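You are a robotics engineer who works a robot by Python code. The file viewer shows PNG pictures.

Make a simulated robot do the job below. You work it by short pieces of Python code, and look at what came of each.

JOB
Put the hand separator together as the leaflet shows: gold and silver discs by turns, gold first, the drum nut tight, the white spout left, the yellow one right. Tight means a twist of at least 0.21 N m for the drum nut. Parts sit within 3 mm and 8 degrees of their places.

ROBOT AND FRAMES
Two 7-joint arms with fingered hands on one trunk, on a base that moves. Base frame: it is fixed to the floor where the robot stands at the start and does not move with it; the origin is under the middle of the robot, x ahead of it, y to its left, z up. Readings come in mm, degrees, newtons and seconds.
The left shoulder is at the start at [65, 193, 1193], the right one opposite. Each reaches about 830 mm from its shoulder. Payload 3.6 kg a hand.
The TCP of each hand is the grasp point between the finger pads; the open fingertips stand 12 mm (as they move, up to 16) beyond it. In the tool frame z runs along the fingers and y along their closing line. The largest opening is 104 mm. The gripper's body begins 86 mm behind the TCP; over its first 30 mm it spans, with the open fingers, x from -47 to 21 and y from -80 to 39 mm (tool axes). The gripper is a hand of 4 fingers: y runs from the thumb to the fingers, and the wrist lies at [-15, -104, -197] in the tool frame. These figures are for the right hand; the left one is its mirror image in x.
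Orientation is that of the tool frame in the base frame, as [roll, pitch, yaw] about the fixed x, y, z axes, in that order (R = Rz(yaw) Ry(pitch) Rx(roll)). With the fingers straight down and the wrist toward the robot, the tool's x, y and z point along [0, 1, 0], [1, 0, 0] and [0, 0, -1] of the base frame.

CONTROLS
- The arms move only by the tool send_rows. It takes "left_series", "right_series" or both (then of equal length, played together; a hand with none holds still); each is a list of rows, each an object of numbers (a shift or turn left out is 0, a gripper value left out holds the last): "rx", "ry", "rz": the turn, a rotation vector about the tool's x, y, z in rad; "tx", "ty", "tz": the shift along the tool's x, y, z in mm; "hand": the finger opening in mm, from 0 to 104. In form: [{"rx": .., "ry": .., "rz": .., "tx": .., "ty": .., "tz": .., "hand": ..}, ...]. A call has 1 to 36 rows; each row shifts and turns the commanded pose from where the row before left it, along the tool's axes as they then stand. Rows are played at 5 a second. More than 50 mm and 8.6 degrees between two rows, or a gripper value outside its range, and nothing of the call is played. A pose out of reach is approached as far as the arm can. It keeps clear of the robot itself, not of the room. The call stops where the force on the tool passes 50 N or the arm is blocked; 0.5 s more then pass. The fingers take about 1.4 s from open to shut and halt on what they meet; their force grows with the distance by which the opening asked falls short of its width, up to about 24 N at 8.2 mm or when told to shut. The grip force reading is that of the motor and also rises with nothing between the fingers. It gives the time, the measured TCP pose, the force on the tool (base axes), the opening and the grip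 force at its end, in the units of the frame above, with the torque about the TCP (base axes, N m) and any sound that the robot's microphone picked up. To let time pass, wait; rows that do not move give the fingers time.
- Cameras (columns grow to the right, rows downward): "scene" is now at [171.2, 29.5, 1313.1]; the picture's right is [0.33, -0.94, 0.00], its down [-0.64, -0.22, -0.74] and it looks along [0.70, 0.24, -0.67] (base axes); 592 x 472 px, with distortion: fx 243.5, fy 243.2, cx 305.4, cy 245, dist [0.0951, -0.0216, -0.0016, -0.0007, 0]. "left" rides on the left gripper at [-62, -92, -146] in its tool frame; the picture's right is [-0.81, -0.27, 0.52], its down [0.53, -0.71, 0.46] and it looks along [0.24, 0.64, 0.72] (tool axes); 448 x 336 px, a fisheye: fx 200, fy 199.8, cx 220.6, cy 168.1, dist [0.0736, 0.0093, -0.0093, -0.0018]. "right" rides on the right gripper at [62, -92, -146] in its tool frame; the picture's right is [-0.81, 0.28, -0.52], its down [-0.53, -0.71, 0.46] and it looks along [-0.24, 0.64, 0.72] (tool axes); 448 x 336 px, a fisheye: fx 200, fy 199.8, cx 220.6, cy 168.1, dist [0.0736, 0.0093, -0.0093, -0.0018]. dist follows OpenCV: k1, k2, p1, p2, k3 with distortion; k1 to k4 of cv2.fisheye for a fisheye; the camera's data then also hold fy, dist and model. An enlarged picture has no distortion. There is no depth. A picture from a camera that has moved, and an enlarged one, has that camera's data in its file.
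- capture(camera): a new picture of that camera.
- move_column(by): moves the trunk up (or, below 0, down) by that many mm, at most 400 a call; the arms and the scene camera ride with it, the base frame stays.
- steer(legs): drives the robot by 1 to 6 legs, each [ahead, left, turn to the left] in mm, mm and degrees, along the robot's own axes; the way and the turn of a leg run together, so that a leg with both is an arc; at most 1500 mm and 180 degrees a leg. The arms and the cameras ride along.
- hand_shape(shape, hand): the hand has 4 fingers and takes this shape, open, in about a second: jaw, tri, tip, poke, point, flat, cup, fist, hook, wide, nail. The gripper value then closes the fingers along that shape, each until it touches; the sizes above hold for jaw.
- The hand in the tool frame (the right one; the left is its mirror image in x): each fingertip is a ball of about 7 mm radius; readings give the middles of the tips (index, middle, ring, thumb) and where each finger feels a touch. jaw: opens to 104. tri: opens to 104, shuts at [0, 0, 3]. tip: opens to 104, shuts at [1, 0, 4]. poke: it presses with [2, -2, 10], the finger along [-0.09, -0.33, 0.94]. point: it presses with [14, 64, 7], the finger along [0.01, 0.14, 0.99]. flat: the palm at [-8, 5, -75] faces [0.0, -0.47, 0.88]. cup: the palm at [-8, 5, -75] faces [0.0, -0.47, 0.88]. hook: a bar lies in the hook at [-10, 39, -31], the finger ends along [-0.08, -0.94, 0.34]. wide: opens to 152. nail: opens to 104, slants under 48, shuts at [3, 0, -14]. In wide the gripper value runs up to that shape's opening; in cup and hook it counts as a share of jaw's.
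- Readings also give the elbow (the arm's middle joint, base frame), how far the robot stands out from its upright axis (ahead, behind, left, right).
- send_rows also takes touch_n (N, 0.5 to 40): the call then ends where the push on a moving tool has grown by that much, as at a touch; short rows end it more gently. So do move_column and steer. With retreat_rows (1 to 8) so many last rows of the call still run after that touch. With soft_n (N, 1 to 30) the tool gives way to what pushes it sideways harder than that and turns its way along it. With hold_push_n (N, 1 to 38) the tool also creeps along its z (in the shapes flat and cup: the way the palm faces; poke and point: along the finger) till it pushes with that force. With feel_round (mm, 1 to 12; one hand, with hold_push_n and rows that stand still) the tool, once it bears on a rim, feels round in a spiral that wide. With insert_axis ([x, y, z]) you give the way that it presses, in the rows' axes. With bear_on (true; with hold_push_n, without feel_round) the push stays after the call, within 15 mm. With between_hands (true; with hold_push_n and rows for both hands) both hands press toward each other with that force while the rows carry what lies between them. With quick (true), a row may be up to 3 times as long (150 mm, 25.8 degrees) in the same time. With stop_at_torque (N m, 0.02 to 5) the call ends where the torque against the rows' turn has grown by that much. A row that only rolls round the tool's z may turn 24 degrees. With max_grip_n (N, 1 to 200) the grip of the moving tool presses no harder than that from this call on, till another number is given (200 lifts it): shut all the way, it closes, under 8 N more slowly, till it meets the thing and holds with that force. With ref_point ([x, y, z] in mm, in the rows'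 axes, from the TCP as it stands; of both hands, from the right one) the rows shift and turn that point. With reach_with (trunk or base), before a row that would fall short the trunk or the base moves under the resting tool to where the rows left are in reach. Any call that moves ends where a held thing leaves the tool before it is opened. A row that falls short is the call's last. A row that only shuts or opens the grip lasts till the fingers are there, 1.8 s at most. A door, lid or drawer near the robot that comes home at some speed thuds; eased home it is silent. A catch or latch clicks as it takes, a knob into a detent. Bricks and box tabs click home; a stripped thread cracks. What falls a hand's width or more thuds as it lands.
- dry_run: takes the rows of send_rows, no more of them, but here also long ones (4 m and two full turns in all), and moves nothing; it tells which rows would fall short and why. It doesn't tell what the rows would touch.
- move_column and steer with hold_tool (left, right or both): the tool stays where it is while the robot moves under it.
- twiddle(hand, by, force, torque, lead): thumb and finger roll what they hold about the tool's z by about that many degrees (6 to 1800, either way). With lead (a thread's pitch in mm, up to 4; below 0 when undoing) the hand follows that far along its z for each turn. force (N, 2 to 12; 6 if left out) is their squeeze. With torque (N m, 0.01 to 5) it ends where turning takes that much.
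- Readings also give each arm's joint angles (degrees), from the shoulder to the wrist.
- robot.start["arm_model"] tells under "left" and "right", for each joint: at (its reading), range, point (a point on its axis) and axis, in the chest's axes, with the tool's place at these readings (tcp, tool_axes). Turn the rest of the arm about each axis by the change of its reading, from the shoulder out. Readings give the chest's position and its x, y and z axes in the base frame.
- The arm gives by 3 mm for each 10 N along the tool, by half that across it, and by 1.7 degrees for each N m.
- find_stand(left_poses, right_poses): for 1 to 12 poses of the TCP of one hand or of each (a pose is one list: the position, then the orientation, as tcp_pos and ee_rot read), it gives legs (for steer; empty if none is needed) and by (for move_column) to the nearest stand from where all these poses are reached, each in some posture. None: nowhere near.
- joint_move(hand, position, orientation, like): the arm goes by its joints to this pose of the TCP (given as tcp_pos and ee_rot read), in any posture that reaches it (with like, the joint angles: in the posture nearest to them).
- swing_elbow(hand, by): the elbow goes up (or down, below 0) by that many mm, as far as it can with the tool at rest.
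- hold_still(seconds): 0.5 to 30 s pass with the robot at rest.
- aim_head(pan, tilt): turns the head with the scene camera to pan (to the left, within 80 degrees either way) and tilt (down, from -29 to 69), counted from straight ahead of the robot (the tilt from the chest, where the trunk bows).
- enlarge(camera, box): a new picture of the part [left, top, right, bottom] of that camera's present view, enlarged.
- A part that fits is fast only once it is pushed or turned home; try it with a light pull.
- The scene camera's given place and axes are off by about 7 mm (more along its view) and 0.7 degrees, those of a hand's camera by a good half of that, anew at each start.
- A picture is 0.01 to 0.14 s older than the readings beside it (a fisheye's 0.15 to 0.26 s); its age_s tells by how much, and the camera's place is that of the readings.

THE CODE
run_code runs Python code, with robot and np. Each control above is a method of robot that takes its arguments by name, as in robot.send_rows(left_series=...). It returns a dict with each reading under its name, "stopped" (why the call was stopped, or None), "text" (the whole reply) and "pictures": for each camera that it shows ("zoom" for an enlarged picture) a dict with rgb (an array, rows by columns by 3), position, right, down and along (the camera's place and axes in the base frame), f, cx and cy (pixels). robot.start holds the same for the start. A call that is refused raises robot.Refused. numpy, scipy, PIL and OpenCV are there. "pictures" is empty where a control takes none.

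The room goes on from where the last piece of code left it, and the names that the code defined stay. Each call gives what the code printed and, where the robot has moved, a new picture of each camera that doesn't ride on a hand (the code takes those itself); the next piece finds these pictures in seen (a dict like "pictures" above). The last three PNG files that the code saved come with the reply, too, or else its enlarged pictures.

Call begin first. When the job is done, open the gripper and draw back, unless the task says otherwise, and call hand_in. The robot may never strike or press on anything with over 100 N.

Request:
begin()

```text
The code runs in /workdir/runs/start0.
clock: 0.0
left_tcp_pos: [362.5, 387.9, 1140.9]
left_ee_rot: [180.0, 0.1, 89.9]
left_contact_force: [0.0, 0.1, 0.4]
left_ft_torque: [0.0, -0.01, 0.02]
left_finger_gap: 103.5
left_gripper_force: 0.1
left_shape: jaw
left_fingertips: [[-5.7, 58.0, 3.0], [11.1, 59.1, 4.1], [27.7, 60.3, 0.0], [0.5, -59.1, 1.5]]
left_joint angles: [-6.6, 78.7, 72.2, 126.8, 88.2, -94.1, 26.0]
left_elbow: [53.3, 503.4, 1159.7]
right_tcp_pos: [420.3, -8.6, 1159.1]
right_ee_rot: [-180.0, 0.1, 90.0]
right_contact_force: [0.3, 0.1, 0.3]
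right_ft_torque: [-0.01, -0.01, 0.01]
right_finger_gap: 103.7
right_gripper_force: 0.0
right_shape: jaw
right_fingertips: [[6.5, 58.9, 3.3], [-11.9, 59.0, 4.4], [-28.8, 59.4, -0.6], [0.0, -58.4, 2.0]]
right_joint angles: [131.6, 25.3, -71.8, 121.7, -102.5, 107.1, -88.6]
right_elbow: [342.7, -301.3, 1280.2]
trunk travel left (down, up): [-425.0, 111.0]
robot x, y, heading: [-3.6, -0.6, 0.0]
stands out: [496.0, 260.0, 569.0, 367.0]
chest position: [46.0, 0.5, 1201.9]
chest axes: [[0.8987, 0.0, -0.4386], [0.0, 1.0, 0.0], [0.4386, 0.0, 0.8987]]
head pan, tilt: [19.3, 42.3]
at 0 s; pictures: scene
```

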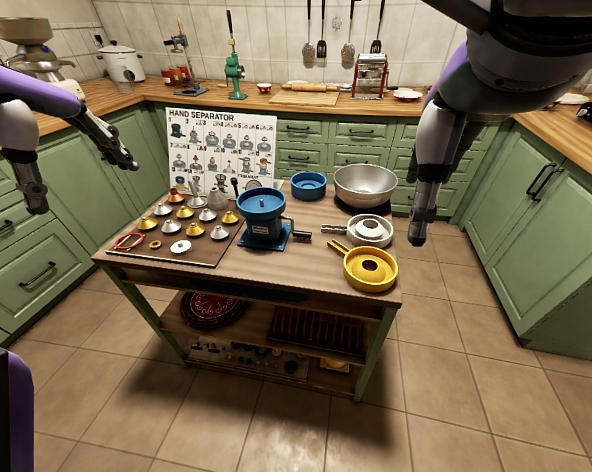

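```python
from PIL import Image
import json
print({k:v for k,v in robot.start.items() if k not in('pictures','text')})
r=robot.enlarge(camera='scene',box=[160,100,285,200])
r2=robot.enlarge(camera='scene',box=[100,170,250,280])
r3=robot.enlarge(camera='scene',box=[230,160,410,300])
print(r['pictures']['zoom']['rgb'].shape, {k:v for k,v in r['pictures']['zoom'].items() if k!='rgb'})
```

```text
{'stopped': None, 'clock': 0.0, 'left_tcp_pos': [362.5, 387.9, 1140.9], 'left_ee_rot': [180.0, 0.1, 89.9], 'left_contact_force': [0.0, 0.1, 0.4], 'left_ft_torque': [0.0, -0.01, 0.02], 'left_finger_gap': 103.5, 'left_gripper_force': 0.1, 'left_shape': 'jaw', 'left_fingertips': [[-5.7, 58.0, 3.0], [11.1, 59.1, 4.1], [27.7, 60.3, 0.0], [0.5, -59.1, 1.5]], 'left_joint angles': [-6.6, 78.7, 72.2, 126.8, 88.2, -94.1, 26.0], 'left_elbow': [53.3, 503.4, 1159.7], 'right_tcp_pos': [420.3, -8.6, 1159.1], 'right_ee_rot': [-180.0, 0.1, 90.0], 'right_contact_force': [0.3, 0.1, 0.3], 'right_ft_torque': [-0.01, -0.01, 0.01], 'right_finger_gap': 103.7, 'right_gripper_force': 0.0, 'right_shape': 'jaw', 'right_fingertips': [[6.5, 58.9, 3.3], [-11.9, 59.0, 4.4], [-28.8, 59.4, -0.6], [0.0, -58.4, 2.0]], 'right_joint angles': [131.6, 25.3, -71.8, 121.7, -102.5, 107.1, -88.6], 'right_elbow': [342.7, -301.3, 1280.2], 'trunk travel left (down, up)': [-425.0, 111.0], 'robot x, y, heading': [-3.6, -0.6, 0.0], 'stands out': [496.0, 260.0, 569.0, 367.0], 'chest position': [46.0, 0.5, 1201.9], 'chest axes': [[0.8987, 0.0, -0.4386], [0.0, 1.0, 0.0], [0.4386, 0.0, 0.8987]], 'head pan, tilt': [19.3, 42.3], 'arm_model': {'left': {'at': [-6.64, 78.68, 72.24, 126.76, 88.22, -94.11, 25.95], 'range': [[-66.0, 170.0], [-23.0, 147.0], [-147.0, 147.0], [2.0, 144.0], [-164.0, 164.0], [-115.0, 115.0], [-172.0, 172.0]], 'point':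 [[20.0, 124.6, 0.0], [20.0, 192.6, 0.0], [17.9, 284.4, -18.2], [24.9, 504.0, -34.8], [63.1, 489.9, 52.9], [130.2, 404.3, 215.7], [179.3, 404.2, 190.7]], 'axis': [[0.0, -1.0, 0.0], [0.9933, 0.0, -0.1156], [0.0227, -0.9806, 0.1949], [0.9114, -0.0598, -0.4071], [-0.3427, 0.4371, -0.8315], [-0.1993, -0.8988, -0.3903], [-0.8911, 0.0006, 0.4538]], 'slides': [False, False, False, False, False, False, False], 'tcp': [310.6, 389.2, 84.2], 'tool_axes': [[0.0008, 1.0, 0.0004], [0.8987, -0.0009, 0.4386], [0.4386, 0.0, -0.8987]]}, 'right': {'at': [131.61, 25.31, -71.81, 121.66, -102.46, 107.13, -88.64], 'range': [[-66.0, 170.0], [-23.0, 147.0], [-147.0, 147.0], [2.0, 144.0], [-164.0, 164.0], [-115.0, 115.0], [-172.0, 172.0]], 'point': [[20.0, -124.6, 0.0], [20.0, -192.6, 0.0], [83.3, -232.6, 56.2], [233.7, -301.0, 201.9], [226.8, -210.4, 235.0], [173.4, -23.3, 257.1], [222.4, -23.3, 232.2]], 'axis': [[0.0, -1.0, 0.0], [0.664, 0.0, -0.7477], [0.676, -0.4275, 0.6003], [-0.7306, -0.2822, 0.6218], [-0.2727, 0.9554, 0.1131], [-0.4536, -0.024, -0.8909], [0.8912, -0.0001, -0.4537]], 'slides': [False, False, False, False, False, False, False], 'tcp': [353.8, -8.3, 125.7], 'tool_axes': [[0.0, 1.0, -0.0002], [0.8987, 0.0001, 0.4387], [0.4387, -0.0002, -0.8987]]}}}
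(476, 592, 3) {'position': array([ 171.2,   29.5, 1313.1]), 'right': array([ 0.3297, -0.9441,  0.    ]), 'down': array([-0.6351, -0.2218, -0.7399]), 'along': array([ 0.6986,  0.244 , -0.6727]), 'f': 1192.1, 'cx': 688.6, 'cy': 688.4, 'age_s': 0.027}
at 0 s; pictures: 002_zoom.png, 003_zoom.png, 004_zoom.png
```

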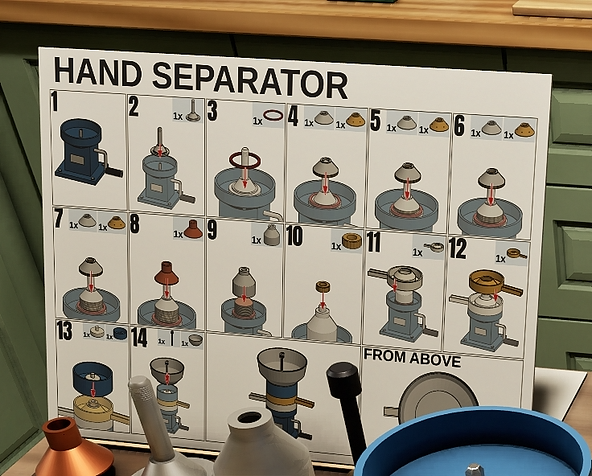

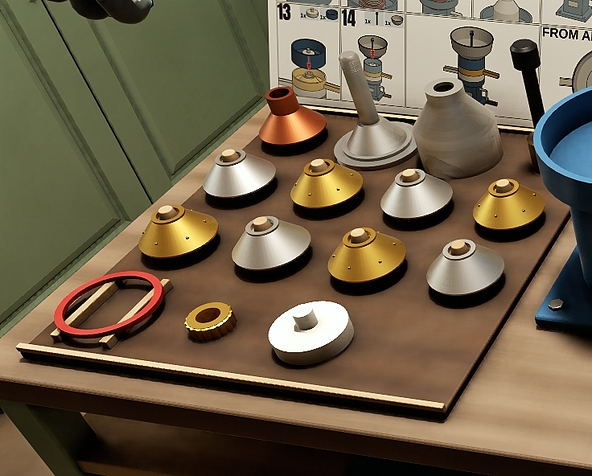

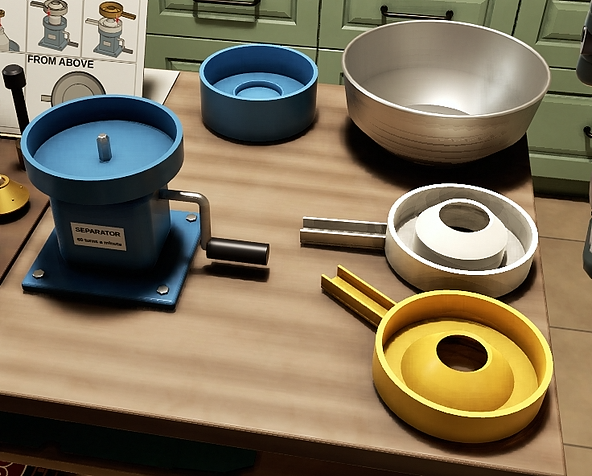

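```python
r=robot.enlarge(camera='scene',box=[165,115,225,162])
r=robot.enlarge(camera='scene',box=[217,118,279,165])
r=robot.enlarge(camera='scene',box=[167,145,229,198])
```

```text
at 0 s; pictures: 005_zoom.png, 006_zoom.png, 007_zoom.png
```

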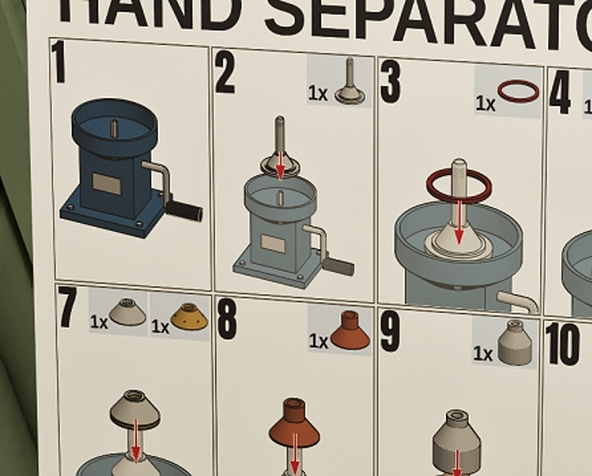

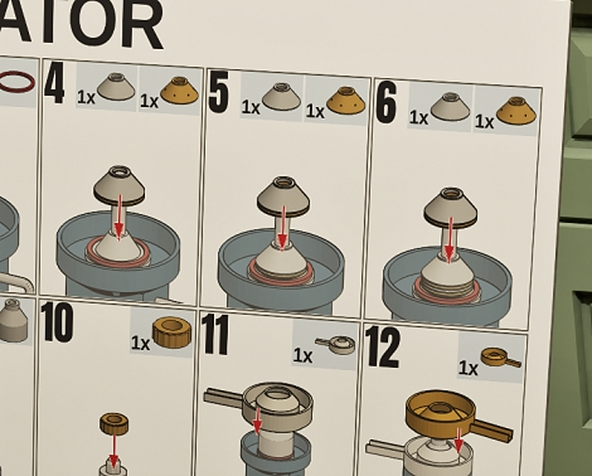

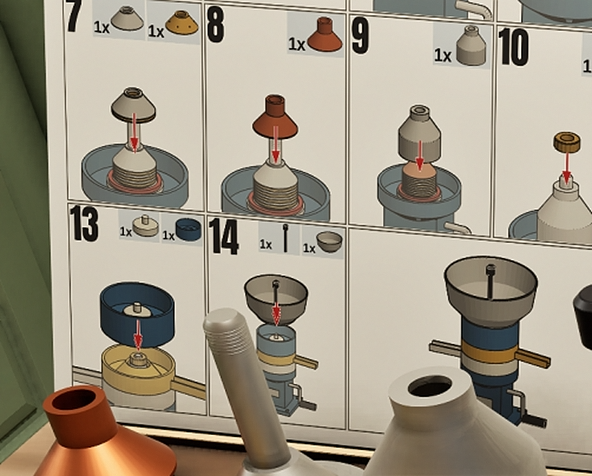

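```python
r=robot.enlarge(camera='scene',box=[217,145,279,198])
Image.fromarray(r['pictures']['zoom']['rgb']).save('a.png')
for c in('left','right'):
    r=robot.capture(camera=c); Image.fromarray(r['pictures'][c]['rgb']).save(c+'.png')
    print({k:v for k,v in r['pictures'][c].items() if k!='rgb'})
print({k:v for k,v in seen['scene'].items() if k!='rgb'})
```

```text
{'position': array([ 271.1,  327.1, 1286.9]), 'right': array([-0.2757, -0.8105, -0.5167]), 'down': array([-0.7132,  0.5328, -0.4555]), 'along': array([ 0.6446,  0.2429, -0.725 ]), 'f': 200.0, 'cx': 220.6, 'cy': 168.1, 'fy': 199.8, 'dist': array([ 0.0736,  0.0093, -0.0093, -0.0018]), 'model': 'fisheye', 'age_s': 0.204}
{'position': array([ 327.1,   54.4, 1304.8]), 'right': array([ 0.2752, -0.8099,  0.5181]), 'down': array([-0.7135, -0.5332, -0.4545]), 'along': array([ 0.6443, -0.2446, -0.7246]), 'f': 200.0, 'cx': 220.6, 'cy': 168.1, 'fy': 199.8, 'dist': array([ 0.0736,  0.0093, -0.0093, -0.0018]), 'model': 'fisheye', 'age_s': 0.185}
{'position': array([ 171.2,   29.5, 1313.1]), 'right': array([ 0.3297, -0.9441,  0.    ]), 'down': array([-0.6351, -0.2218, -0.7399]), 'along': array([ 0.6986,  0.244 , -0.6727]), 'f': 243.5, 'cx': 305.4, 'cy': 245.0, 'fy': 243.2, 'dist': array([ 0.0951, -0.0216, -0.0016, -0.0007,  0.    ]), 'model': 'radial', 'age_s': 0.027}
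at 0 s; pictures: a.png, left.png, right.png
```

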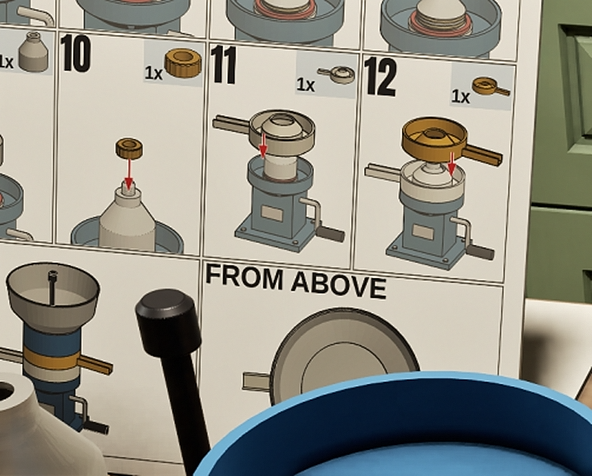

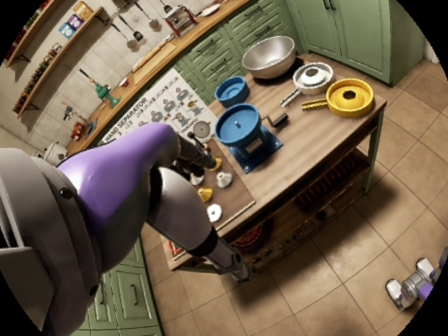

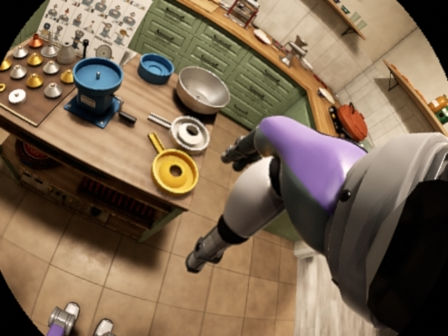

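```python
import cv2
from scipy.spatial.transform import Rotation as Ro
from PIL import ImageDraw
np.set_printoptions(precision=1,suppress=True,linewidth=150)
def camR(p): return np.stack([p['right'],p['down'],p['along']],1)
def Kof(p): return np.array([[p['f'],0,p['cx']],[0,p.get('fy',p['f']),p['cy']],[0,0,1.]])
def ray(p,u,v):
    m=p.get('model'); pt=np.array([[[u,v]]],float)
    if m=='fisheye': x,y=cv2.fisheye.undistortPoints(pt,Kof(p),np.array(p['dist'],float))[0,0]
    elif m=='radial': x,y=cv2.undistortPointsIter(pt,Kof(p),np.array(p['dist'],float),None,None,(3,100,1e-9))[0,0]
    else: x,y=(u-p['cx'])/p['f'],(v-p['cy'])/p.get('fy',p['f'])
    d=camR(p)@np.array([x,y,1.]); return np.array(p['position'],float),d/np.linalg.norm(d)
def proj(p,P):
    P=np.atleast_2d(np.array(P,float)); c=(P-p['position'])@np.linalg.inv(camR(p)).T
    m=p.get('model')
    if m=='fisheye': o=cv2.fisheye.projectPoints(c[None],np.zeros(3),np.zeros(3),Kof(p),np.array(p['dist'],float))[0].reshape(-1,2)
    elif m=='radial': o=cv2.projectPoints(c,np.zeros(3),np.zeros(3),Kof(p),np.array(p['dist'],float))[0].reshape(-1,2)
    else: o=np.stack([c[:,0]/c[:,2]*p['f']+p['cx'],c[:,1]/c[:,2]*p.get('fy',p['f'])+p['cy']],1)
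    return o
def onz(p,u,v,z):
    o,d=ray(p,u,v); return o+d*(z-o[2])/d[2]
def tri(*obs):
    A=np.zeros((3,3));b=np.zeros(3);rs=[]
    for p,u,v in obs:
        o,d=ray(p,u,v);M=np.eye(3)-np.outer(d,d);A+=M;b+=M@o;rs.append((o,M))
    X=np.linalg.solve(A,b); return X,np.array([np.linalg.norm(M@(X-o)) for o,M in rs])
def zoom(cam,box,name=None):
    p=robot.enlarge(camera=cam,box=[int(round(b)) for b in box])['pictures']['zoom']
    if name: Image.fromarray(p['rgb']).save(name+'.png')
    return p
def cap(cam,name=None,s=2):
    p=robot.capture(camera=cam)['pictures'][cam]
    if name: Image.fromarray(p['rgb']).resize((p['rgb'].shape[1]*s,p['rgb'].shape[0]*s),Image.LANCZOS).save(name+'.png')
    return p
S0=seen['scene']
zs=zoom('scene',[200,165,330,269],'a')
zl=zoom('left',[190,70,310,180],'b')
zr=zoom('right',[0,20,150,140],'c')
print(zl['rgb'].shape,{k:v for k,v in zl.items() if k!='rgb'})
```

```text
(448, 448, 3) {'position': array([ 271.1,  327.1, 1286.9]), 'right': array([-0.3, -0.8, -0.5]), 'down': array([-0.7,  0.5, -0.5]), 'along': array([ 0.6,  0.2, -0.7]), 'f': 668.8, 'cx': 109.8, 'cy': 388.4, 'age_s': 0.204}
at 0 s; pictures: a.png, b.png, c.png
```

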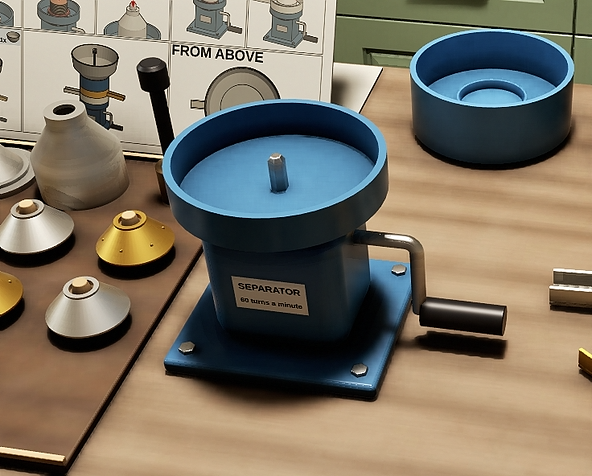

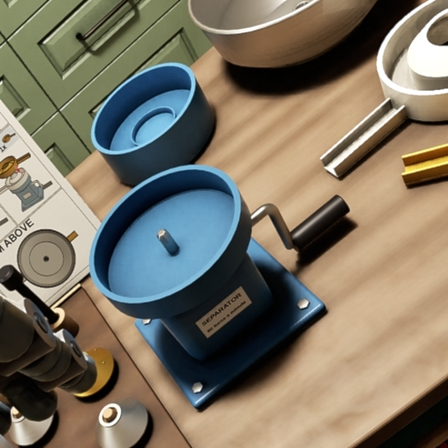

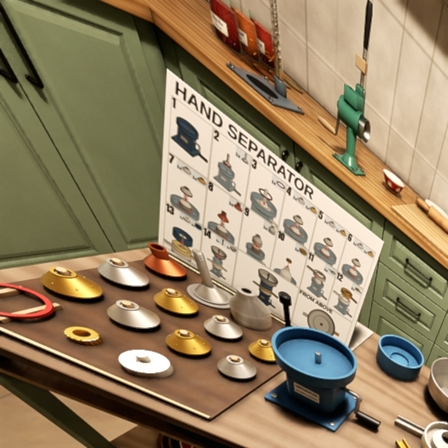

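```python
print('spindle top',tri((zs,276,157),(zl,161,234),(zr,318,355)))
print('bolt FL',tri((zs,186,346),(zl,197,386),(zr,271,396)))
print('bolt FR',tri((zs,359,369),(zl,304,303),(zr,334,424)))
print('bolt BR',tri((zs,398,268),(zr,353,397)))
print('disc peg',tri((zs,79,284),(zl,110,411),(zr,234,358)))
print('knob',tri((zs,152,64),(zl,7,272),(zr,285,296)))
for z in (700,720,740,760):
  print(z,[onz(S0,*q,z) for q in [(92,258),(401,302),(388,182)]])
```

```text
spindle top (array([721.2, 358.4, 914.9]), array([8.2, 3.9, 6.4]))
bolt FL (array([651.4, 409.4, 797.7]), array([5.5, 2.3, 5.1]))
bolt FR (array([677. , 288.9, 789.4]), array([7. , 5.3, 5.9]))
bolt BR (array([744.1, 286.6, 835. ]), array([2.2, 2.2]))
disc peg (array([661.7, 490.4, 825.3]), array([5.7, 2.9, 5.1]))
knob (array([825.1, 513.6, 904.5]), array([8.3, 3.7, 6.6]))
700 [array([509.6, 905.2, 700. ]), array([665. , -95.3, 700. ]), array([1399.5,   10.9,  700. ])]
720 [array([498.6, 876.6, 720. ]), array([648.9, -91.3, 720. ]), array([1359.5,   11.5,  720. ])]
740 [array([487.5, 848. , 740. ]), array([632.8, -87.2, 740. ]), array([1319.4,   12.1,  740. ])]
760 [array([476.5, 819.5, 760. ]), array([616.7, -83.1, 760. ]), array([1279.3,   12.7,  760. ])]
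at 0 s; pictures: none, as the robot has not moved
```

```python
import time
r=robot.aim_head(pan=0,tilt=69)
print(r['text'])
```

```text
clock: 1.2
left_tcp_pos: [362.5, 387.9, 1140.9]
left_ee_rot: [180.0, 0.1, 90.0]
left_contact_force: [0.2, -0.3, 0.6]
left_ft_torque: [0.0, -0.03, 0.02]
left_finger_gap: 103.5
left_gripper_force: 0.0
left_shape: jaw
left_fingertips: [[-5.7, 58.0, 3.0], [11.1, 59.1, 4.1], [27.7, 60.3, 0.0], [0.5, -59.1, 1.5]]
left_joint angles: [-6.6, 78.7, 72.2, 126.8, 88.2, -94.1, 26.0]
left_elbow: [53.3, 503.4, 1159.7]
right_tcp_pos: [420.3, -8.6, 1159.1]
right_ee_rot: [-180.0, 0.1, 90.0]
right_contact_force: [0.4, 1.0, 0.3]
right_ft_torque: [0.0, -0.02, 0.0]
right_finger_gap: 103.7
right_gripper_force: 0.1
right_shape: jaw
right_fingertips: [[6.5, 58.9, 3.3], [-11.9, 59.0, 4.4], [-28.8, 59.4, -0.6], [0.0, -58.4, 2.0]]
right_joint angles: [131.6, 25.3, -71.8, 121.7, -102.5, 107.1, -88.6]
right_elbow: [342.7, -301.3, 1280.2]
trunk travel left (down, up): [-425.0, 111.0]
robot x, y, heading: [-3.6, -0.6, 0.0]
stands out: [496.0, 260.0, 569.0, 367.0]
chest position: [46.0, 0.5, 1201.9]
chest axes: [[0.8987, 0.0, -0.4386], [0.0, 1.0, 0.0], [0.4386, 0.0, 0.8987]]
head pan, tilt: [8.5, 57.1]
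cut short: leg 1
at 1 s; pictures: scene
```

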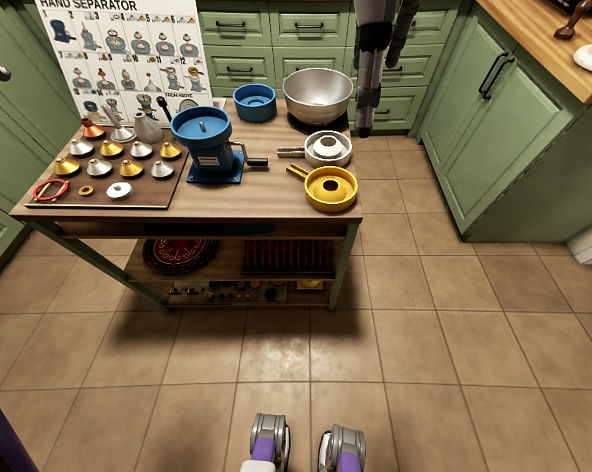

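```python
S1=seen['scene']
print({k:v for k,v in S1.items() if k!='rgb'})
for z in (50,100,150): print('feet',onz(S1,270,413,z),onz(S1,345,425,z))
A=onz(S1,10,215,780);B=onz(S1,362,217,780);print(A,B,np.degrees(np.arctan2(B[0]-A[0],A[1]-B[1])))
print('legs',onz(S1,333,309,0),onz(S1,165,309,0))
for n,q,z in [('spindle',(201,122),915),('ring',(49,188),795),('nut',(86,189),795),('float',(119,188),800),('yellow',(331,186),810),('white',(328,146),810),('bowl',(317,83),860),('chamber',(254,95),820),('copper',(88,121),820),('drumbase',(124,133),790),('hood',(148,130),790),('plug',(162,100),900)]:
    print(n,onz(S1,*q,z))
print(robot.start['text'][-300:])
```

```text
{'position': array([ 160.3,   10.9, 1291.8]), 'right': array([ 0.1, -1. ,  0. ]), 'down': array([-0.8, -0.1, -0.5]), 'along': array([ 0.5,  0.1, -0.8]), 'f': 243.5, 'cx': 305.4, 'cy': 245.0, 'fy': 243.2, 'dist': array([ 0.1, -0. , -0. , -0. ,  0. ]), 'model': 'radial', 'age_s': 0.032}
feet [122.6 151.3  50. ] [ 129.9 -153.9   50. ]
feet [124.1 145.7 100. ] [ 131.2 -147.2  100. ]
feet [125.6 140.  150. ] [ 132.4 -140.6  150. ]
[466.5 797.3 780. ] [599.1 -77.6 780. ] 8.618386835821397
legs [603.7 -73.    0. ] [481.5 803.8   0. ]
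spindle [737.8 370.6 915. ]
ring [554.7 750.3 795. ]
nut [567.3 661.2 795. ]
float [581.1 577.9 800. ]
yellow [672.2  15.3 810. ]
white [844.6  41.1 810. ]
bowl [1107.6  110.8  860. ]
chamber [1075.2  335.   820. ]
copper [816.4 791.3 820. ]
drumbase [821.2 701.4 790. ]
hood [851.7 638.1 790. ]
plug [840.3 527.5 900. ]
t_elbow: [342.7, -301.3, 1280.2]
trunk travel left (down, up): [-425.0, 111.0]
robot x, y, heading: [-3.6, -0.6, 0.0]
stands out: [496.0, 260.0, 569.0, 367.0]
chest position: [46.0, 0.5, 1201.9]
chest axes: [[0.8987, 0.0, -0.4386], [0.0, 1.0, 0.0], [0.4386, 0.0, 0.8987]]
head pan, tilt: [19.3, 42.3]
at 1 s; pictures: none, as the robot has not moved
```

```python
def brief(r,hands=('left','right')):
    s=f"t={r.get('clock')} stopped={r.get('stopped')}"
    for h in hands:
        s+=f"\n {h}: pos {r[h+'_tcp_pos']} rot {r[h+'_ee_rot']} F {r[h+'_contact_force']} T {r[h+'_ft_torque']} gap {r[h+'_finger_gap']} gf {r[h+'_gripper_force']} q {r[h+'_joint angles']}"
    known=('clock','left_','right_','trunk','robot x','stands','chest','head pan','at ')
    for l in r['text'].split('\n'):
        if not l.startswith(known) or 'touch' in l or 'mean' in l: s+='\n  > '+l
    print(s)
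r=robot.joint_move(hand='right',position=[362.5,-388,1141],orientation=[180,0,90],like=[-6.6,78.7,72.2,126.8,88.2,-94.1,26.0])
brief(r)
r=robot.steer(legs=[[0,0,8.6],[150,262,0],[140,0,0]])
print(r['text'])
```

```text
t=7.2 stopped=None
 left: pos [362.3, 387.8, 1140.7] rot [180.0, 0.1, 89.9] F [-0.3, -0.1, -0.2] T [-0.03, -0.01, 0.0] gap 103.5 gf 0.1 q [-7.1, 78.3, 71.7, 127.0, 87.7, -93.6, 25.9]
 right: pos [361.8, -387.9, 1140.9] rot [-180.0, 0.1, 90.1] F [0.6, -0.3, 0.3] T [0.04, 0.04, -0.01] gap 103.9 gf 0.0 q [-1.8, 78.0, 67.1, 127.3, 87.2, -94.9, 26.1]
clock: 12.0
left_tcp_pos: [544.3, 749.7, 1140.7]
left_ee_rot: [-179.9, 0.0, 98.8]
left_contact_force: [0.2, 1.0, 0.6]
left_ft_torque: [0.01, 0.02, -0.01]
left_finger_gap: 103.4
left_gripper_force: 0.1
left_shape: jaw
left_fingertips: [[-5.7, 58.0, 3.0], [11.1, 59.1, 4.1], [27.7, 60.3, 0.0], [0.5, -59.1, 1.5]]
left_joint angles: [-7.1, 78.3, 71.7, 127.0, 87.7, -93.6, 25.9]
left_elbow: [215.8, 817.0, 1158.8]
right_tcp_pos: [662.3, -19.7, 1140.7]
right_ee_rot: [-179.9, 0.1, 98.9]
right_contact_force: [-0.8, -0.2, 0.4]
right_ft_torque: [0.02, 0.02, 0.02]
right_finger_gap: 103.9
right_gripper_force: 0.0
right_shape: jaw
right_fingertips: [[6.5, 58.9, 3.3], [-11.9, 59.0, 4.4], [-27.4, 59.9, -0.7], [0.0, -58.4, 2.0]]
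right_joint angles: [-1.8, 77.9, 67.1, 127.3, 87.2, -94.9, 26.1]
right_elbow: [373.7, -181.6, 1159.4]
trunk travel left (down, up): [-429.0, 108.0]
robot x, y, heading: [244.1, 308.5, 8.7]
stands out: [440.0, 260.0, 569.0, 569.0]
chest position: [291.1, 317.4, 1205.1]
chest axes: [[0.8904, 0.1381, -0.4336], [-0.1533, 0.9882, -0.0001], [0.4285, 0.0666, 0.9011]]
head pan, tilt: [8.5, 57.1]
at 12 s; pictures: scene
```

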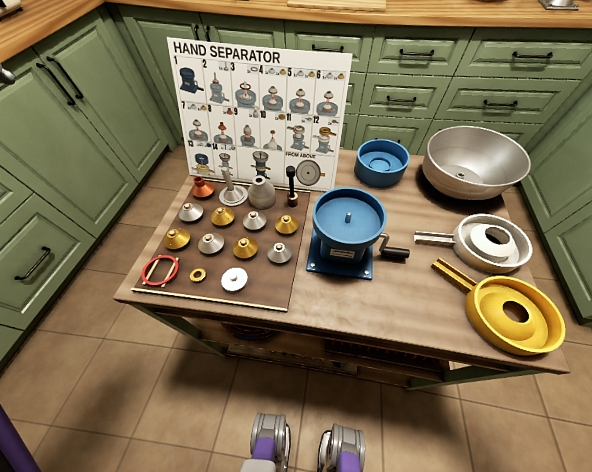

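```python
S2=seen['scene']
z1=zoom('scene',[250,140,335,200],'a')
z2=zoom('scene',[180,135,260,200],'b')
z3=zoom('scene',[305,180,395,252],'c')
```

```text
at 12 s; pictures: a.png, b.png, c.png
```

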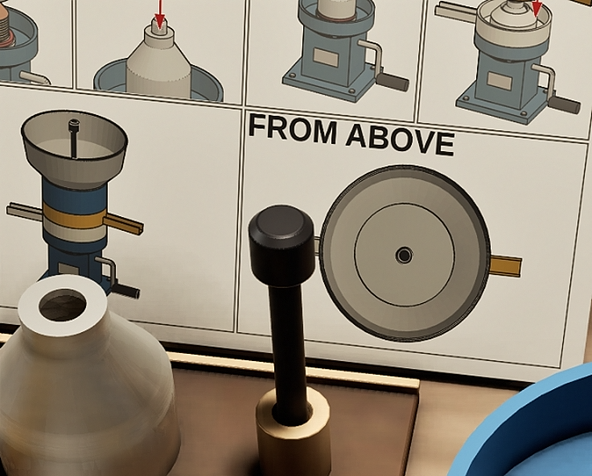

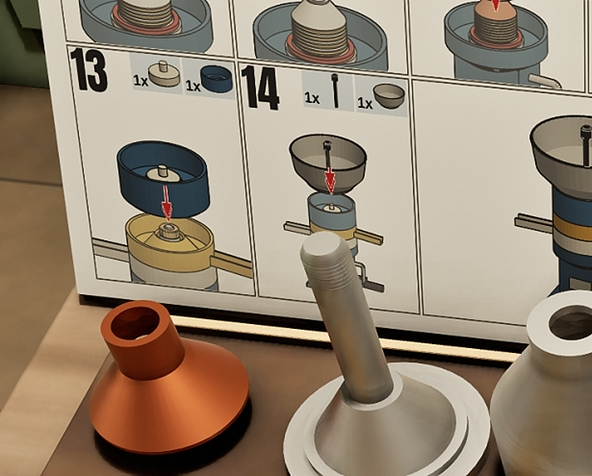

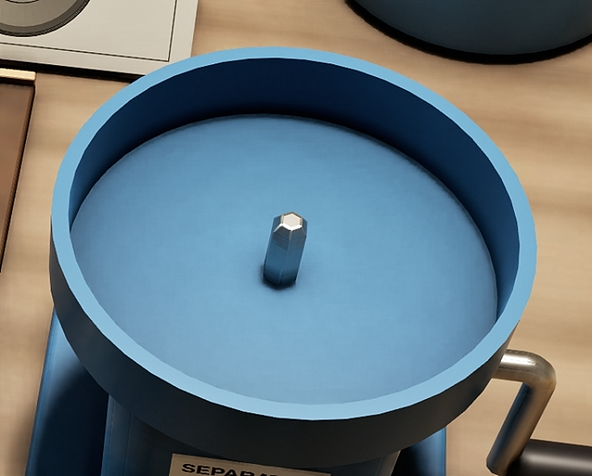

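```python
z4=zoom('scene',[180,160,305,235],'a')
z5=zoom('scene',[135,220,255,300],'b')
z6=zoom('scene',[350,115,540,215],'c')
```

```text
at 12 s; pictures: a.png, b.png, c.png
```

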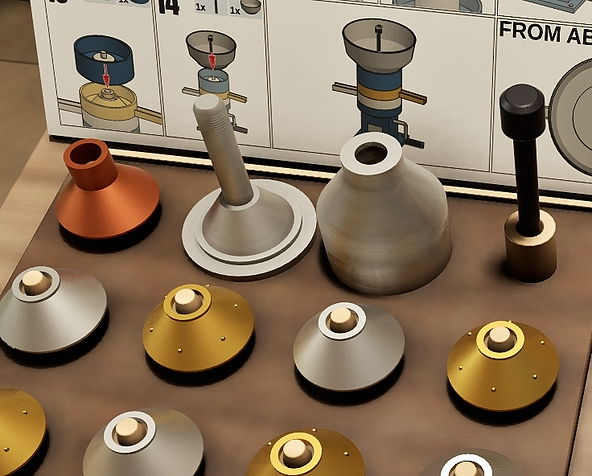

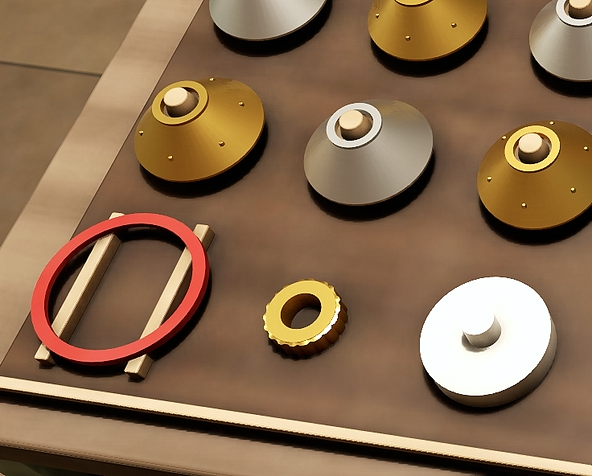

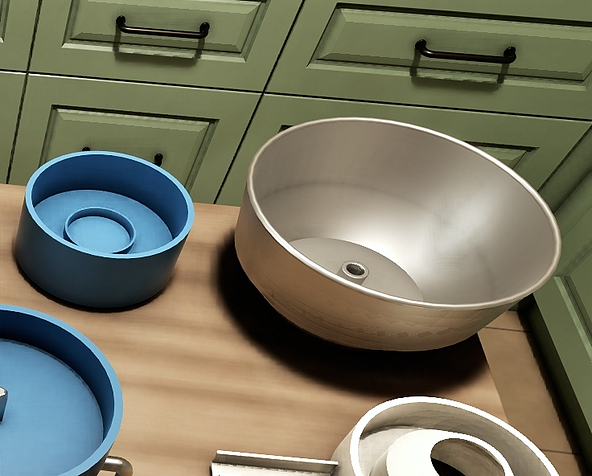

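```python
import pickle,os
W0=np.array([244.1,308.5,0.]); RW=Ro.from_euler('z',8.7,degrees=True).as_matrix()
def toW(p): return (np.array(p,float)-W0)@RW
def toB(p): return RW@np.array(p,float)+W0
RD=np.array([[0,1,0],[1,0,0],[0,0,-1.]])
def Rz(a): return Ro.from_euler('z',a,degrees=True).as_matrix()
def Rx(a): return Ro.from_euler('x',a,degrees=True).as_matrix()
def Ry(a): return Ro.from_euler('y',a,degrees=True).as_matrix()
def Rd(yaw=0,pitch=0,roll=0):
    # pitch>0: fingers lean forward (along the tool y), roll about tool y
    return Rz(yaw)@RD@Rx(-pitch)@Ry(roll)
LAST={}
def upd(r):
    if 'left_tcp_pos' in r: LAST.clear(); LAST.update({k:v for k,v in r.items() if k!='pictures'})
    return r
def pose(h,r=None):
    r=r or LAST
    return toW(r[h+'_tcp_pos']), RW.T@Ro.from_euler('xyz',r[h+'_ee_rot'],degrees=True).as_matrix()
def force(h,r=None):
    r=r or LAST
    return np.array(r[h+'_contact_force'])@RW, np.array(r[h+'_ft_torque'])@RW
def ypr(R):
    # inverse of Rd
    M=R@RD.T
    a=Ro.from_matrix(M).as_euler('ZYX',degrees=True); return np.array([a[0],-a[1],a[2]])
def basepose(p,R): return list(map(float,toB(p))), list(map(float,Ro.from_matrix(RW@R).as_euler('xyz',degrees=True)))
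def mkrows(p0,R0,p1,R1,step=30,astep=6,hand=None,n=None):
    rv=Ro.from_matrix(R0.T@R1).as_rotvec(); d=np.array(p1,float)-p0
    if n is None: n=max(1,int(np.ceil(np.linalg.norm(d)/step-1e-6)),int(np.ceil(np.degrees(np.linalg.norm(rv))/astep-1e-6)))
    rows=[];R=R0.copy();dR=Ro.from_rotvec(rv/n).as_matrix()
    for i in range(n):
        t=R.T@(d/n); row=dict(tx=float(t[0]),ty=float(t[1]),tz=float(t[2]),rx=float(rv[0]/n),ry=float(rv[1]/n),rz=float(rv[2]/n))
        if hand is not None: row['hand']=float(hand)
        rows.append(row);R=R@dR
    return rows
def send(h,rows,**kw):
    return upd(robot.send_rows(**{h+'_series':rows},**kw))
def show(h,r=None,tag=''):
    r=r or LAST
    p,R=pose(h,r);F,T=force(h,r)
    s=f"{tag}[{h}] t={r.get('clock')} p={p} ypr={ypr(R)} F={F} T={np.round(T,2).tolist()} gap={r[h+'_finger_gap']} gf={r[h+'_gripper_force']} stop={r.get('stopped')}"
    known=('clock','left_tcp','left_ee','left_con','left_ft','left_finger','left_grip','left_shape','left_joint','left_elbow','right_tcp','right_ee','right_con','right_ft','right_finger','right_grip','right_shape','right_joint','right_elbow','trunk','robot x','stands','chest','head pan','at ')
    for l in r['text'].split('\n'):
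        if l and not l.startswith(known): s+='\n    > '+l
    print(s)
def goto(h,p,R=None,step=30,astep=6,hand=None,quiet=False,fix=0,**kw):
    p0,R0=pose(h); R=R0 if R is None else R
    rows=mkrows(p0,R0,np.array(p,float),R,step,astep,hand)
    for i in range(0,len(rows),36):
        r=send(h,rows[i:i+36],**kw)
        if r['stopped']: break
    for k in range(fix):
        p0,R0=pose(h)
        if r['stopped'] or (np.linalg.norm(p0-p)<0.4 and np.degrees(Ro.from_matrix(R0.T@R).magnitude())<0.3): break
        r=send(h,mkrows(p0,R0,np.array(p,float),R,step,astep,hand)+[{}],**kw)
    if not quiet or r['stopped']: show(h)
    return r
def dry(h,*poses):
    p0,R0=pose(h);rows=[]
    for p,R in poses:
        rows+=mkrows(p0,R0,np.array(p,float),R,n=max(1,int(np.degrees(Ro.from_matrix(R0.T@R).magnitude())//30)+1));p0,R0=np.array(p,float),R
    r=robot.dry_run(**{h+'_series':rows}); return r['text']
def wait(s=0.5): return upd(robot.hold_still(seconds=s))
wait(0.5); show('left');show('right')
print(toW([730,365,915]))
print(dry('left',([330,250,1050],Rd(-30))))
print(dry('left',([330,250,1050],Rd(-30)),([330,250,800],Rd(-30))))
print(dry('left',([480,-10,1050],Rd(-60)),([480,-10,900],Rd(-60))))
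print(dry('left',([620,400,1050],Rd(-30)),([620,400,820],Rd(-30))))
```

```text
[left] t=12.6 p=[ 363.2  390.7 1141. ] ypr=[ 0.1 -0.1  0. ] F=[-0.1 -0.5 -0.8] T=[0.01, -0.01, -0.02] gap=103.4 gf=0.1 stop=None
    > left_mean force: [-0.24, 0.1, 0.06]
    > right_mean force: [-0.01, -0.01, 0.07]
[right] t=12.6 p=[ 363.4 -387.7 1141. ] ypr=[ 0.2 -0.1 -0.1] F=[-0.3 -0.3  0. ] T=[-0.03, 0.0, -0.01] gap=103.9 gf=0.1 stop=None
    > left_mean force: [-0.24, 0.1, 0.06]
    > right_mean force: [-0.01, -0.01, 0.07]
[488.9 -17.6 915. ]
left hand would fall short: row 2 (row 2: joint 4 at its end (1 is at the shoulder); short by 37.0 mm and 7.0 degrees; the last pose is in reach with the trunk moved by -100.0 mm; with reach_with the robot looks for a place from which the rows are in reach)
left fingertips at the last pose, as now bent (base frame): [[583.0, 579.0, 1047.0], [591.0, 594.0, 1046.0], [598.0, 610.0, 1050.0], [477.0, 627.0, 1048.0]]
left hand would fall short: row 2, 3 (row 2: joint 4 at its end (1 is at the shoulder); short by 37.0 mm and 7.0 degrees; another posture of the arm reaches the last pose; with reach_with the robot looks for a place from which the rows are in reach)
left fingertips at the last pose, as now bent (base frame): [[584.0, 579.0, 797.0], [591.0, 594.0, 796.0], [598.0, 610.0, 800.0], [477.0, 627.0, 798.0]]
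every row is in reach
left fingertips at the last pose, as now bent (base frame): [[751.0, 322.0, 897.0], [765.0, 332.0, 896.0], [779.0, 342.0, 900.0], [682.0, 417.0, 898.0]]
every row is in reach
left fingertips at the last pose, as now bent (base frame): [[848.0, 771.0, 818.0], [855.0, 786.0, 817.0], [862.0, 802.0, 821.0], [741.0, 819.0, 819.0]]
at 13 s; pictures: scene
```

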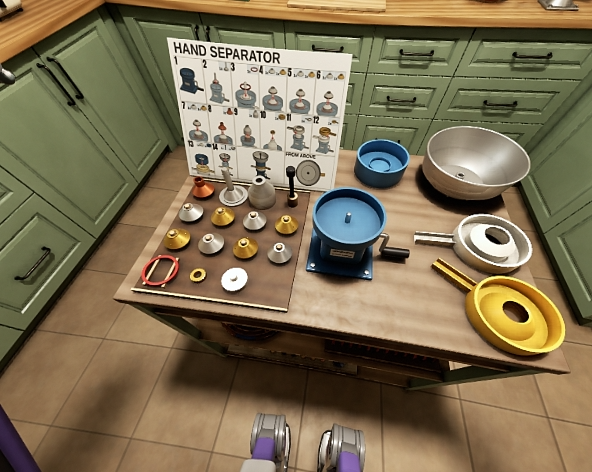

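```python
for n,q,z in [('spindle',(349,213),915),('ring',(160,270),795),('nut',(198,274),795),('float',(234,277),800),('yellow',(516,313),810),('white',(497,235),810),('bowl',(477,152),860),('chamber',(382,153),820),('copper',(197,180),820),('drumbase',(233,196),790),('hood',(262,196),790),('plug',(291,170),900),('leafletBL',(189,174),780),('leafletBR',(334,191),780),('edgeL',(114,297),780),('edgeR',(570,372),780)]:
    print(n,toW(onz(S2,*q,z)))
print(robot.start['arm_model']['left']['range'])
sift=cv2.SIFT_create(nfeatures=1500,contrastThreshold=0.02)
def feats(cam,boxes):
    # returns camera pose (W), unit rays in the camera's own frame, descriptors
    D=[];Rr=[];tiles=[]
    for b in boxes:
        p=zoom(cam,b);tiles.append(p)
        g=cv2.cvtColor(p['rgb'],cv2.COLOR_RGB2GRAY);k,d=sift.detectAndCompute(g,None)
        if d is None: continue
        uv=np.array([q.pt for q in k])-0.25
        x=np.stack([(uv[:,0]-p['cx'])/p['f'],(uv[:,1]-p['cy'])/p['f'],np.ones(len(uv))],1)
        Rr.append(x/np.linalg.norm(x,axis=1)[:,None]);D.append(d)
    return dict(cam=cam,o=toW(p['position']),R=RW.T@camR(p),rays=np.vstack(Rr),desc=np.vstack(D),tiles=tiles)
def grid(l,t,r,b,nx,ny):
    xs=np.linspace(l,r,nx+1);ys=np.linspace(t,b,ny+1)
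    return [[xs[i],ys[j],xs[i+1],ys[j+1]] for j in range(ny) for i in range(nx)]
t0=time.time()
VS=[feats('scene',grid(100,20,580,380,3,3))]
print(time.time()-t0,len(VS[0]['rays']))
print([ (np.round(camR(t)-camR(S2),4).max(), t['f']) for t in VS[0]['tiles']])
pl=cap('left','a');pr=cap('right','b')
```

```text
spindle [492.4 -27.  915. ]
ring [365.1 370.9 795. ]
nut [367.2 286.  795. ]
float [369.2 203.5 800. ]
yellow [ 375.9 -364.1  810. ]
white [ 563.4 -378.3  810. ]
bowl [ 796.5 -353.   860. ]
chamber [ 821.8 -119.9  820. ]
copper [628.3 381.9 820. ]
drumbase [614.1 285.7 790. ]
hood [627.2 206.2 790. ]
plug [618.2 116.  900. ]
leafletBL [687.9 445.1 780. ]
leafletBR [687.5   7.2 780. ]
edgeL [298.  443.4 780. ]
edgeR [ 292.6 -443.2  780. ]
[[-66.0, 170.0], [-23.0, 147.0], [-147.0, 147.0], [2.0, 144.0], [-164.0, 164.0], [-115.0, 115.0], [-172.0, 172.0]]
9.506778001785278 3408
[(np.float64(0.0006), 958.9), (np.float64(0.0006), 927.7), (np.float64(0.0006), 984.7), (np.float64(0.0006), 958.3), (np.float64(0.0006), 914.1), (np.float64(0.0006), 996.5), (np.float64(0.0006), 956.4), (np.float64(0.0006), 914.1), (np.float64(0.0006), 995.2)]
at 13 s; pictures: a.png, b.png
```

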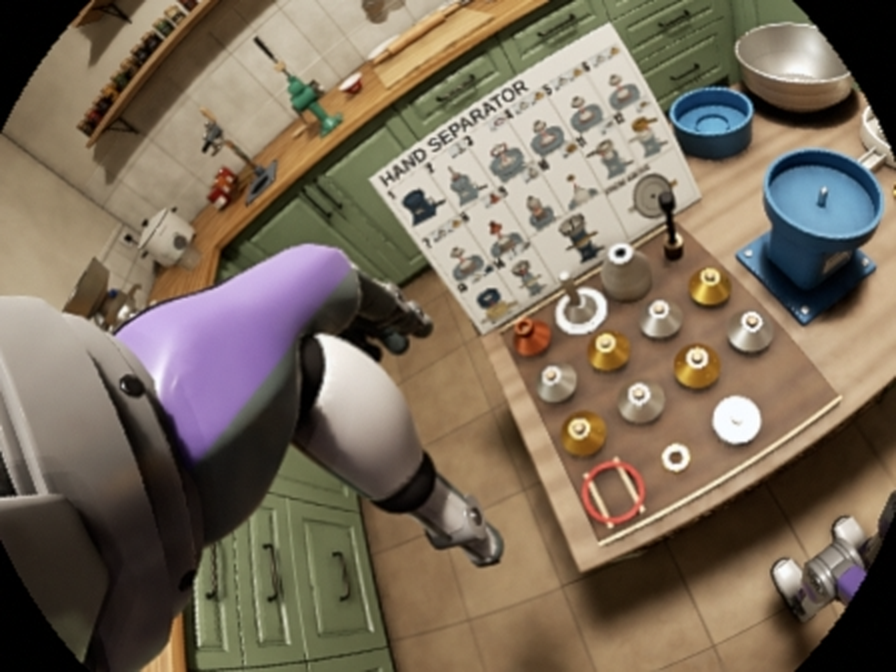

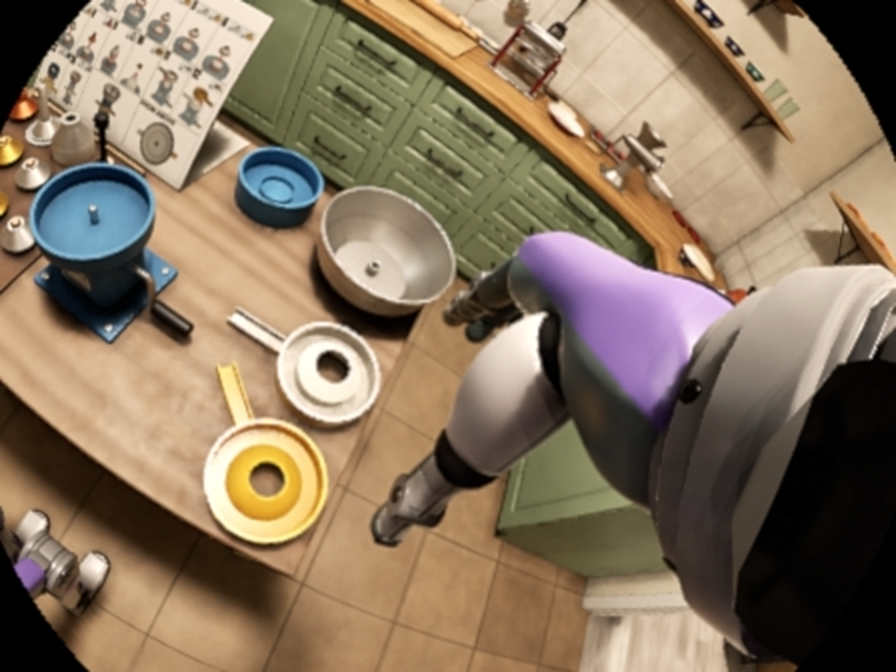

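```python
LB=grid(170,10,430,270,2,2); RB=grid(18,10,278,270,2,2)
VL=[feats('left',LB)]; VR=[feats('right',RB)]
for p,R in [([430,400,1000],Rd(0)),([470,300,1000],Rd(-25)),([460,330,1020],Rd(30)),([500,420,950],Rd(-40)),([500,380,1000],Rd(5,25)),([470,220,1040],Rd(10,10,15))]:
    t=dry('left',(p,R))
    if 'every row' not in t: print(p,t);continue
    r=goto('left',p,R,step=40,astep=7)
    if r['stopped']: break
    wait(0.6); VL.append(feats('left',LB)); print(len(VL[-1]['rays']))
pl=cap('left','a')
```

```text
[left] t=13.8 p=[ 428.4  401.1 1003.3] ypr=[-0.1 -0.1  0. ] F=[ 0.1 -0.   0.7] T=[-0.02, 0.02, 0.03] gap=103.4 gf=0.0 stop=None
    > left joints allow a turn about the tool's z of: [190.0, -140.0]
2654
[left] t=15.6 p=[471.4 298.6 997.3] ypr=[-25.4  -0.1   0.2] F=[0.3 0.6 0. ] T=[0.01, -0.0, 0.0] gap=103.4 gf=0.1 stop=None
    > left joints allow a turn about the tool's z of: [180.0, -160.0]
2159
[left] t=18.1 p=[ 461.6  329.9 1020.6] ypr=[30.2 -0.1 -0.3] F=[ 0.8 -0.9  0.8] T=[-0.01, 0.02, 0.02] gap=103.4 gf=0.0 stop=None
    > left joints allow a turn about the tool's z of: [230.0, -110.0]
2973
[left] t=21.5 p=[499.6 419.2 949.7] ypr=[-39.7  -0.   -0. ] F=[-0.5  0.6 -0.9] T=[-0.02, 0.02, 0.01] gap=103.4 gf=0.1 stop=None
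    > left joints allow a turn about the tool's z of: [120.0, -210.0]
2096
[left] t=24.1 p=[500.6 381.5 999.6] ypr=[ 4.8 25.   0. ] F=[-0.7 -0.3 -0.6] T=[0.01, -0.02, 0.01] gap=103.4 gf=0.0 stop=None
    > left joints allow a turn about the tool's z of: [20.0, -110.0]
3604
[left] t=26.1 p=[ 470.1  218.4 1040.4] ypr=[10.2 10.1 15.3] F=[-0.2  0.  -0.7] T=[-0.0, 0.04, 0.03] gap=103.4 gf=0.0 stop=None
    > left joints allow a turn about the tool's z of: [190.0, -50.0]
2914
at 27 s; pictures: scene, a.png
```

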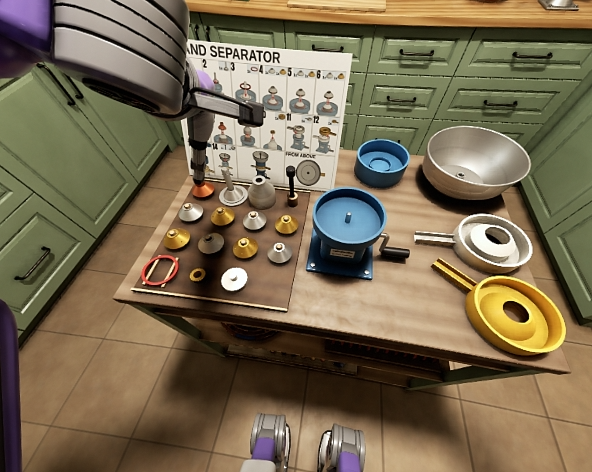

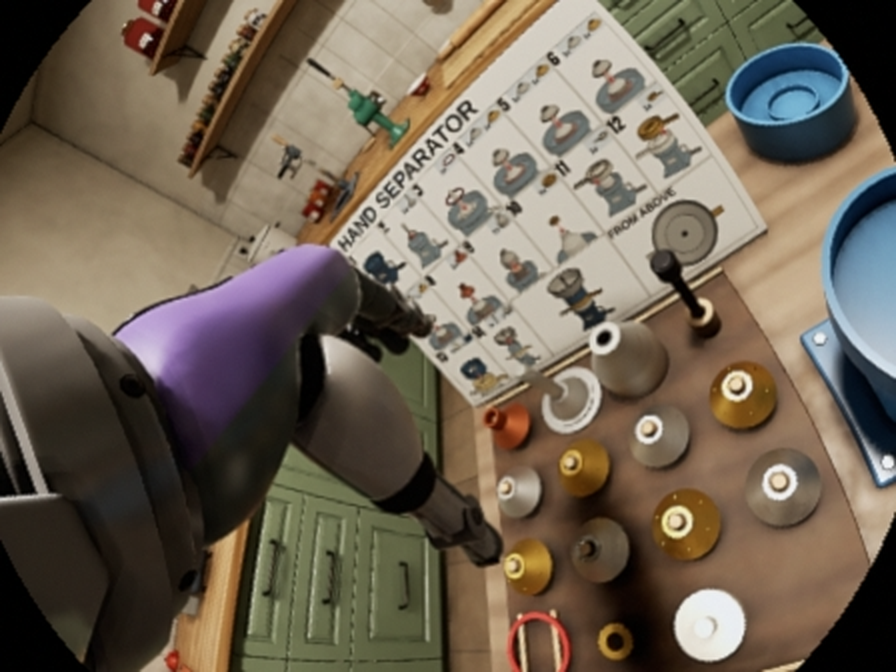

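```python
goto('left',[400,420,1100],Rd(0),step=40);wait(0.6);show('left')
for p,R in [([450,-200,1080],Rd(10)),([490,-60,1050],Rd(25)),([480,-120,1060],Rd(55)),([540,-120,1040],Rd(20,25)),([470,60,1060],Rd(10,10,-15)),([500,60,1020],Rd(35,0,0))]:
    t=dry('right',(p,R))
    if 'every row' not in t: print(p,t);continue
    r=goto('right',p,R,step=40,astep=7)
    if r['stopped']: break
    wait(0.6); print('   settled',pose('right')[0],ypr(pose('right')[1])); VR.append(feats('right',RB)); print(len(VR[-1]['rays']))
pr=cap('right','a')
goto('right',[400,-420,1100],Rd(0),step=40);wait(0.6)
for pan,tilt in [(30,45),(-12,40),(15,52)]:
    r=upd(robot.aim_head(pan=pan,tilt=tilt));wait(0.6);print(LAST['head pan, tilt'])
    VS.append(feats('scene',grid(100,60,520,400,3,3)))
```

```text
[left] t=28.4 p=[ 398.5  414.2 1099.5] ypr=[-0.1  0.1 -0.3] F=[ 0.5 -0.9 -0.1] T=[0.0, 0.01, 0.01] gap=103.5 gf=0.1 stop=None
    > left joints allow a turn about the tool's z of: [180.0, -170.0]
[left] t=29.0 p=[ 398.6  414.3 1099.1] ypr=[ 0.  -0.  -0.2] F=[ 0.4 -0.2 -0.2] T=[0.01, 0.01, 0.0] gap=103.5 gf=0.1 stop=None
    > left_mean force: [0.23, -0.18, 0.13]
    > right_mean force: [0.1, -0.08, 0.03]
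[right] t=30.7 p=[ 448.8 -200.8 1078.7] ypr=[10.   0.1  0.2] F=[ 0.4  0.5 -0.5] T=[0.04, -0.04, -0.02] gap=103.9 gf=0.1 stop=None
    > right joints allow a turn about the tool's z of: [110.0, -180.0]
   settled [ 448.9 -199.5 1080. ] [10.   0.1  0.2]
2842
[right] t=32.7 p=[ 492.2  -60.6 1046.9] ypr=[24.9 -0.1 -0.3] F=[-0.9 -0.2 -0.4] T=[0.0, 0.03, 0.01] gap=103.9 gf=0.1 stop=None
    > right joints allow a turn about the tool's z of: [30.0, -90.0]
   settled [ 492.3  -60.4 1046.8] [24.9 -0.  -0.2]
3206
[right] t=34.7 p=[ 479.9 -120.6 1061.4] ypr=[55.3 -0.1  0.2] F=[-0.3  0.1  0.7] T=[-0.01, -0.01, -0.05] gap=103.9 gf=0.1 stop=None
    > right joints allow a turn about the tool's z of: [100.0, -80.0]
   settled [ 480.  -120.3 1061.4] [55.1 -0.1  0.2]
2679
[right] t=37.2 p=[ 539.  -119.5 1042.1] ypr=[19.7 25.1  0.2] F=[ 0.7 -0.5 -0.4] T=[-0.01, -0.01, 0.0] gap=103.9 gf=0.1 stop=None
    > right joints allow a turn about the tool's z of: [80.0, -50.0]
   settled [ 538.8 -119.7 1041.9] [19.7 25.2  0.2]
3524
[470, 60, 1060] right hand would fall short: row 1 (row 1: joint 2 at its end (1 is at the shoulder); short by 87.0 mm and 11.0 degrees; another posture of the arm reaches the last pose; with reach_with the robot looks for a place from which the rows are in reach)
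right fingertips at the last pose, as now bent (base frame): [[752.0, 462.0, 1064.0], [758.0, 446.0, 1068.0], [762.0, 431.0, 1076.0], [644.0, 419.0, 1047.0]]
[500, 60, 1020] right hand would fall short: row 1 (row 1: joint 2 at its end (1 is at the shoulder); short by 43.0 mm and 7.0 degrees; another posture of the arm reaches the last pose; with reach_with the robot looks for a place from which the rows are in reach)
right fingertips at the last pose, as now bent (base frame): [[766.0, 487.0, 1015.0], [779.0, 475.0, 1015.0], [791.0, 464.0, 1019.0], [686.0, 402.0, 1017.0]]
[right] t=40.0 p=[ 400.5 -420.4 1101.4] ypr=[ 0.1 -0.   0. ] F=[0.2 0.4 0.5] T=[-0.03, 0.01, -0.02] gap=103.9 gf=0.0 stop=None
    > right joints allow a turn about the tool's z of: [70.0, -180.0]
[29.9, 45.0]
[-12.0, 40.0]
[14.9, 52.1]
at 46 s; pictures: scene, a.png
```

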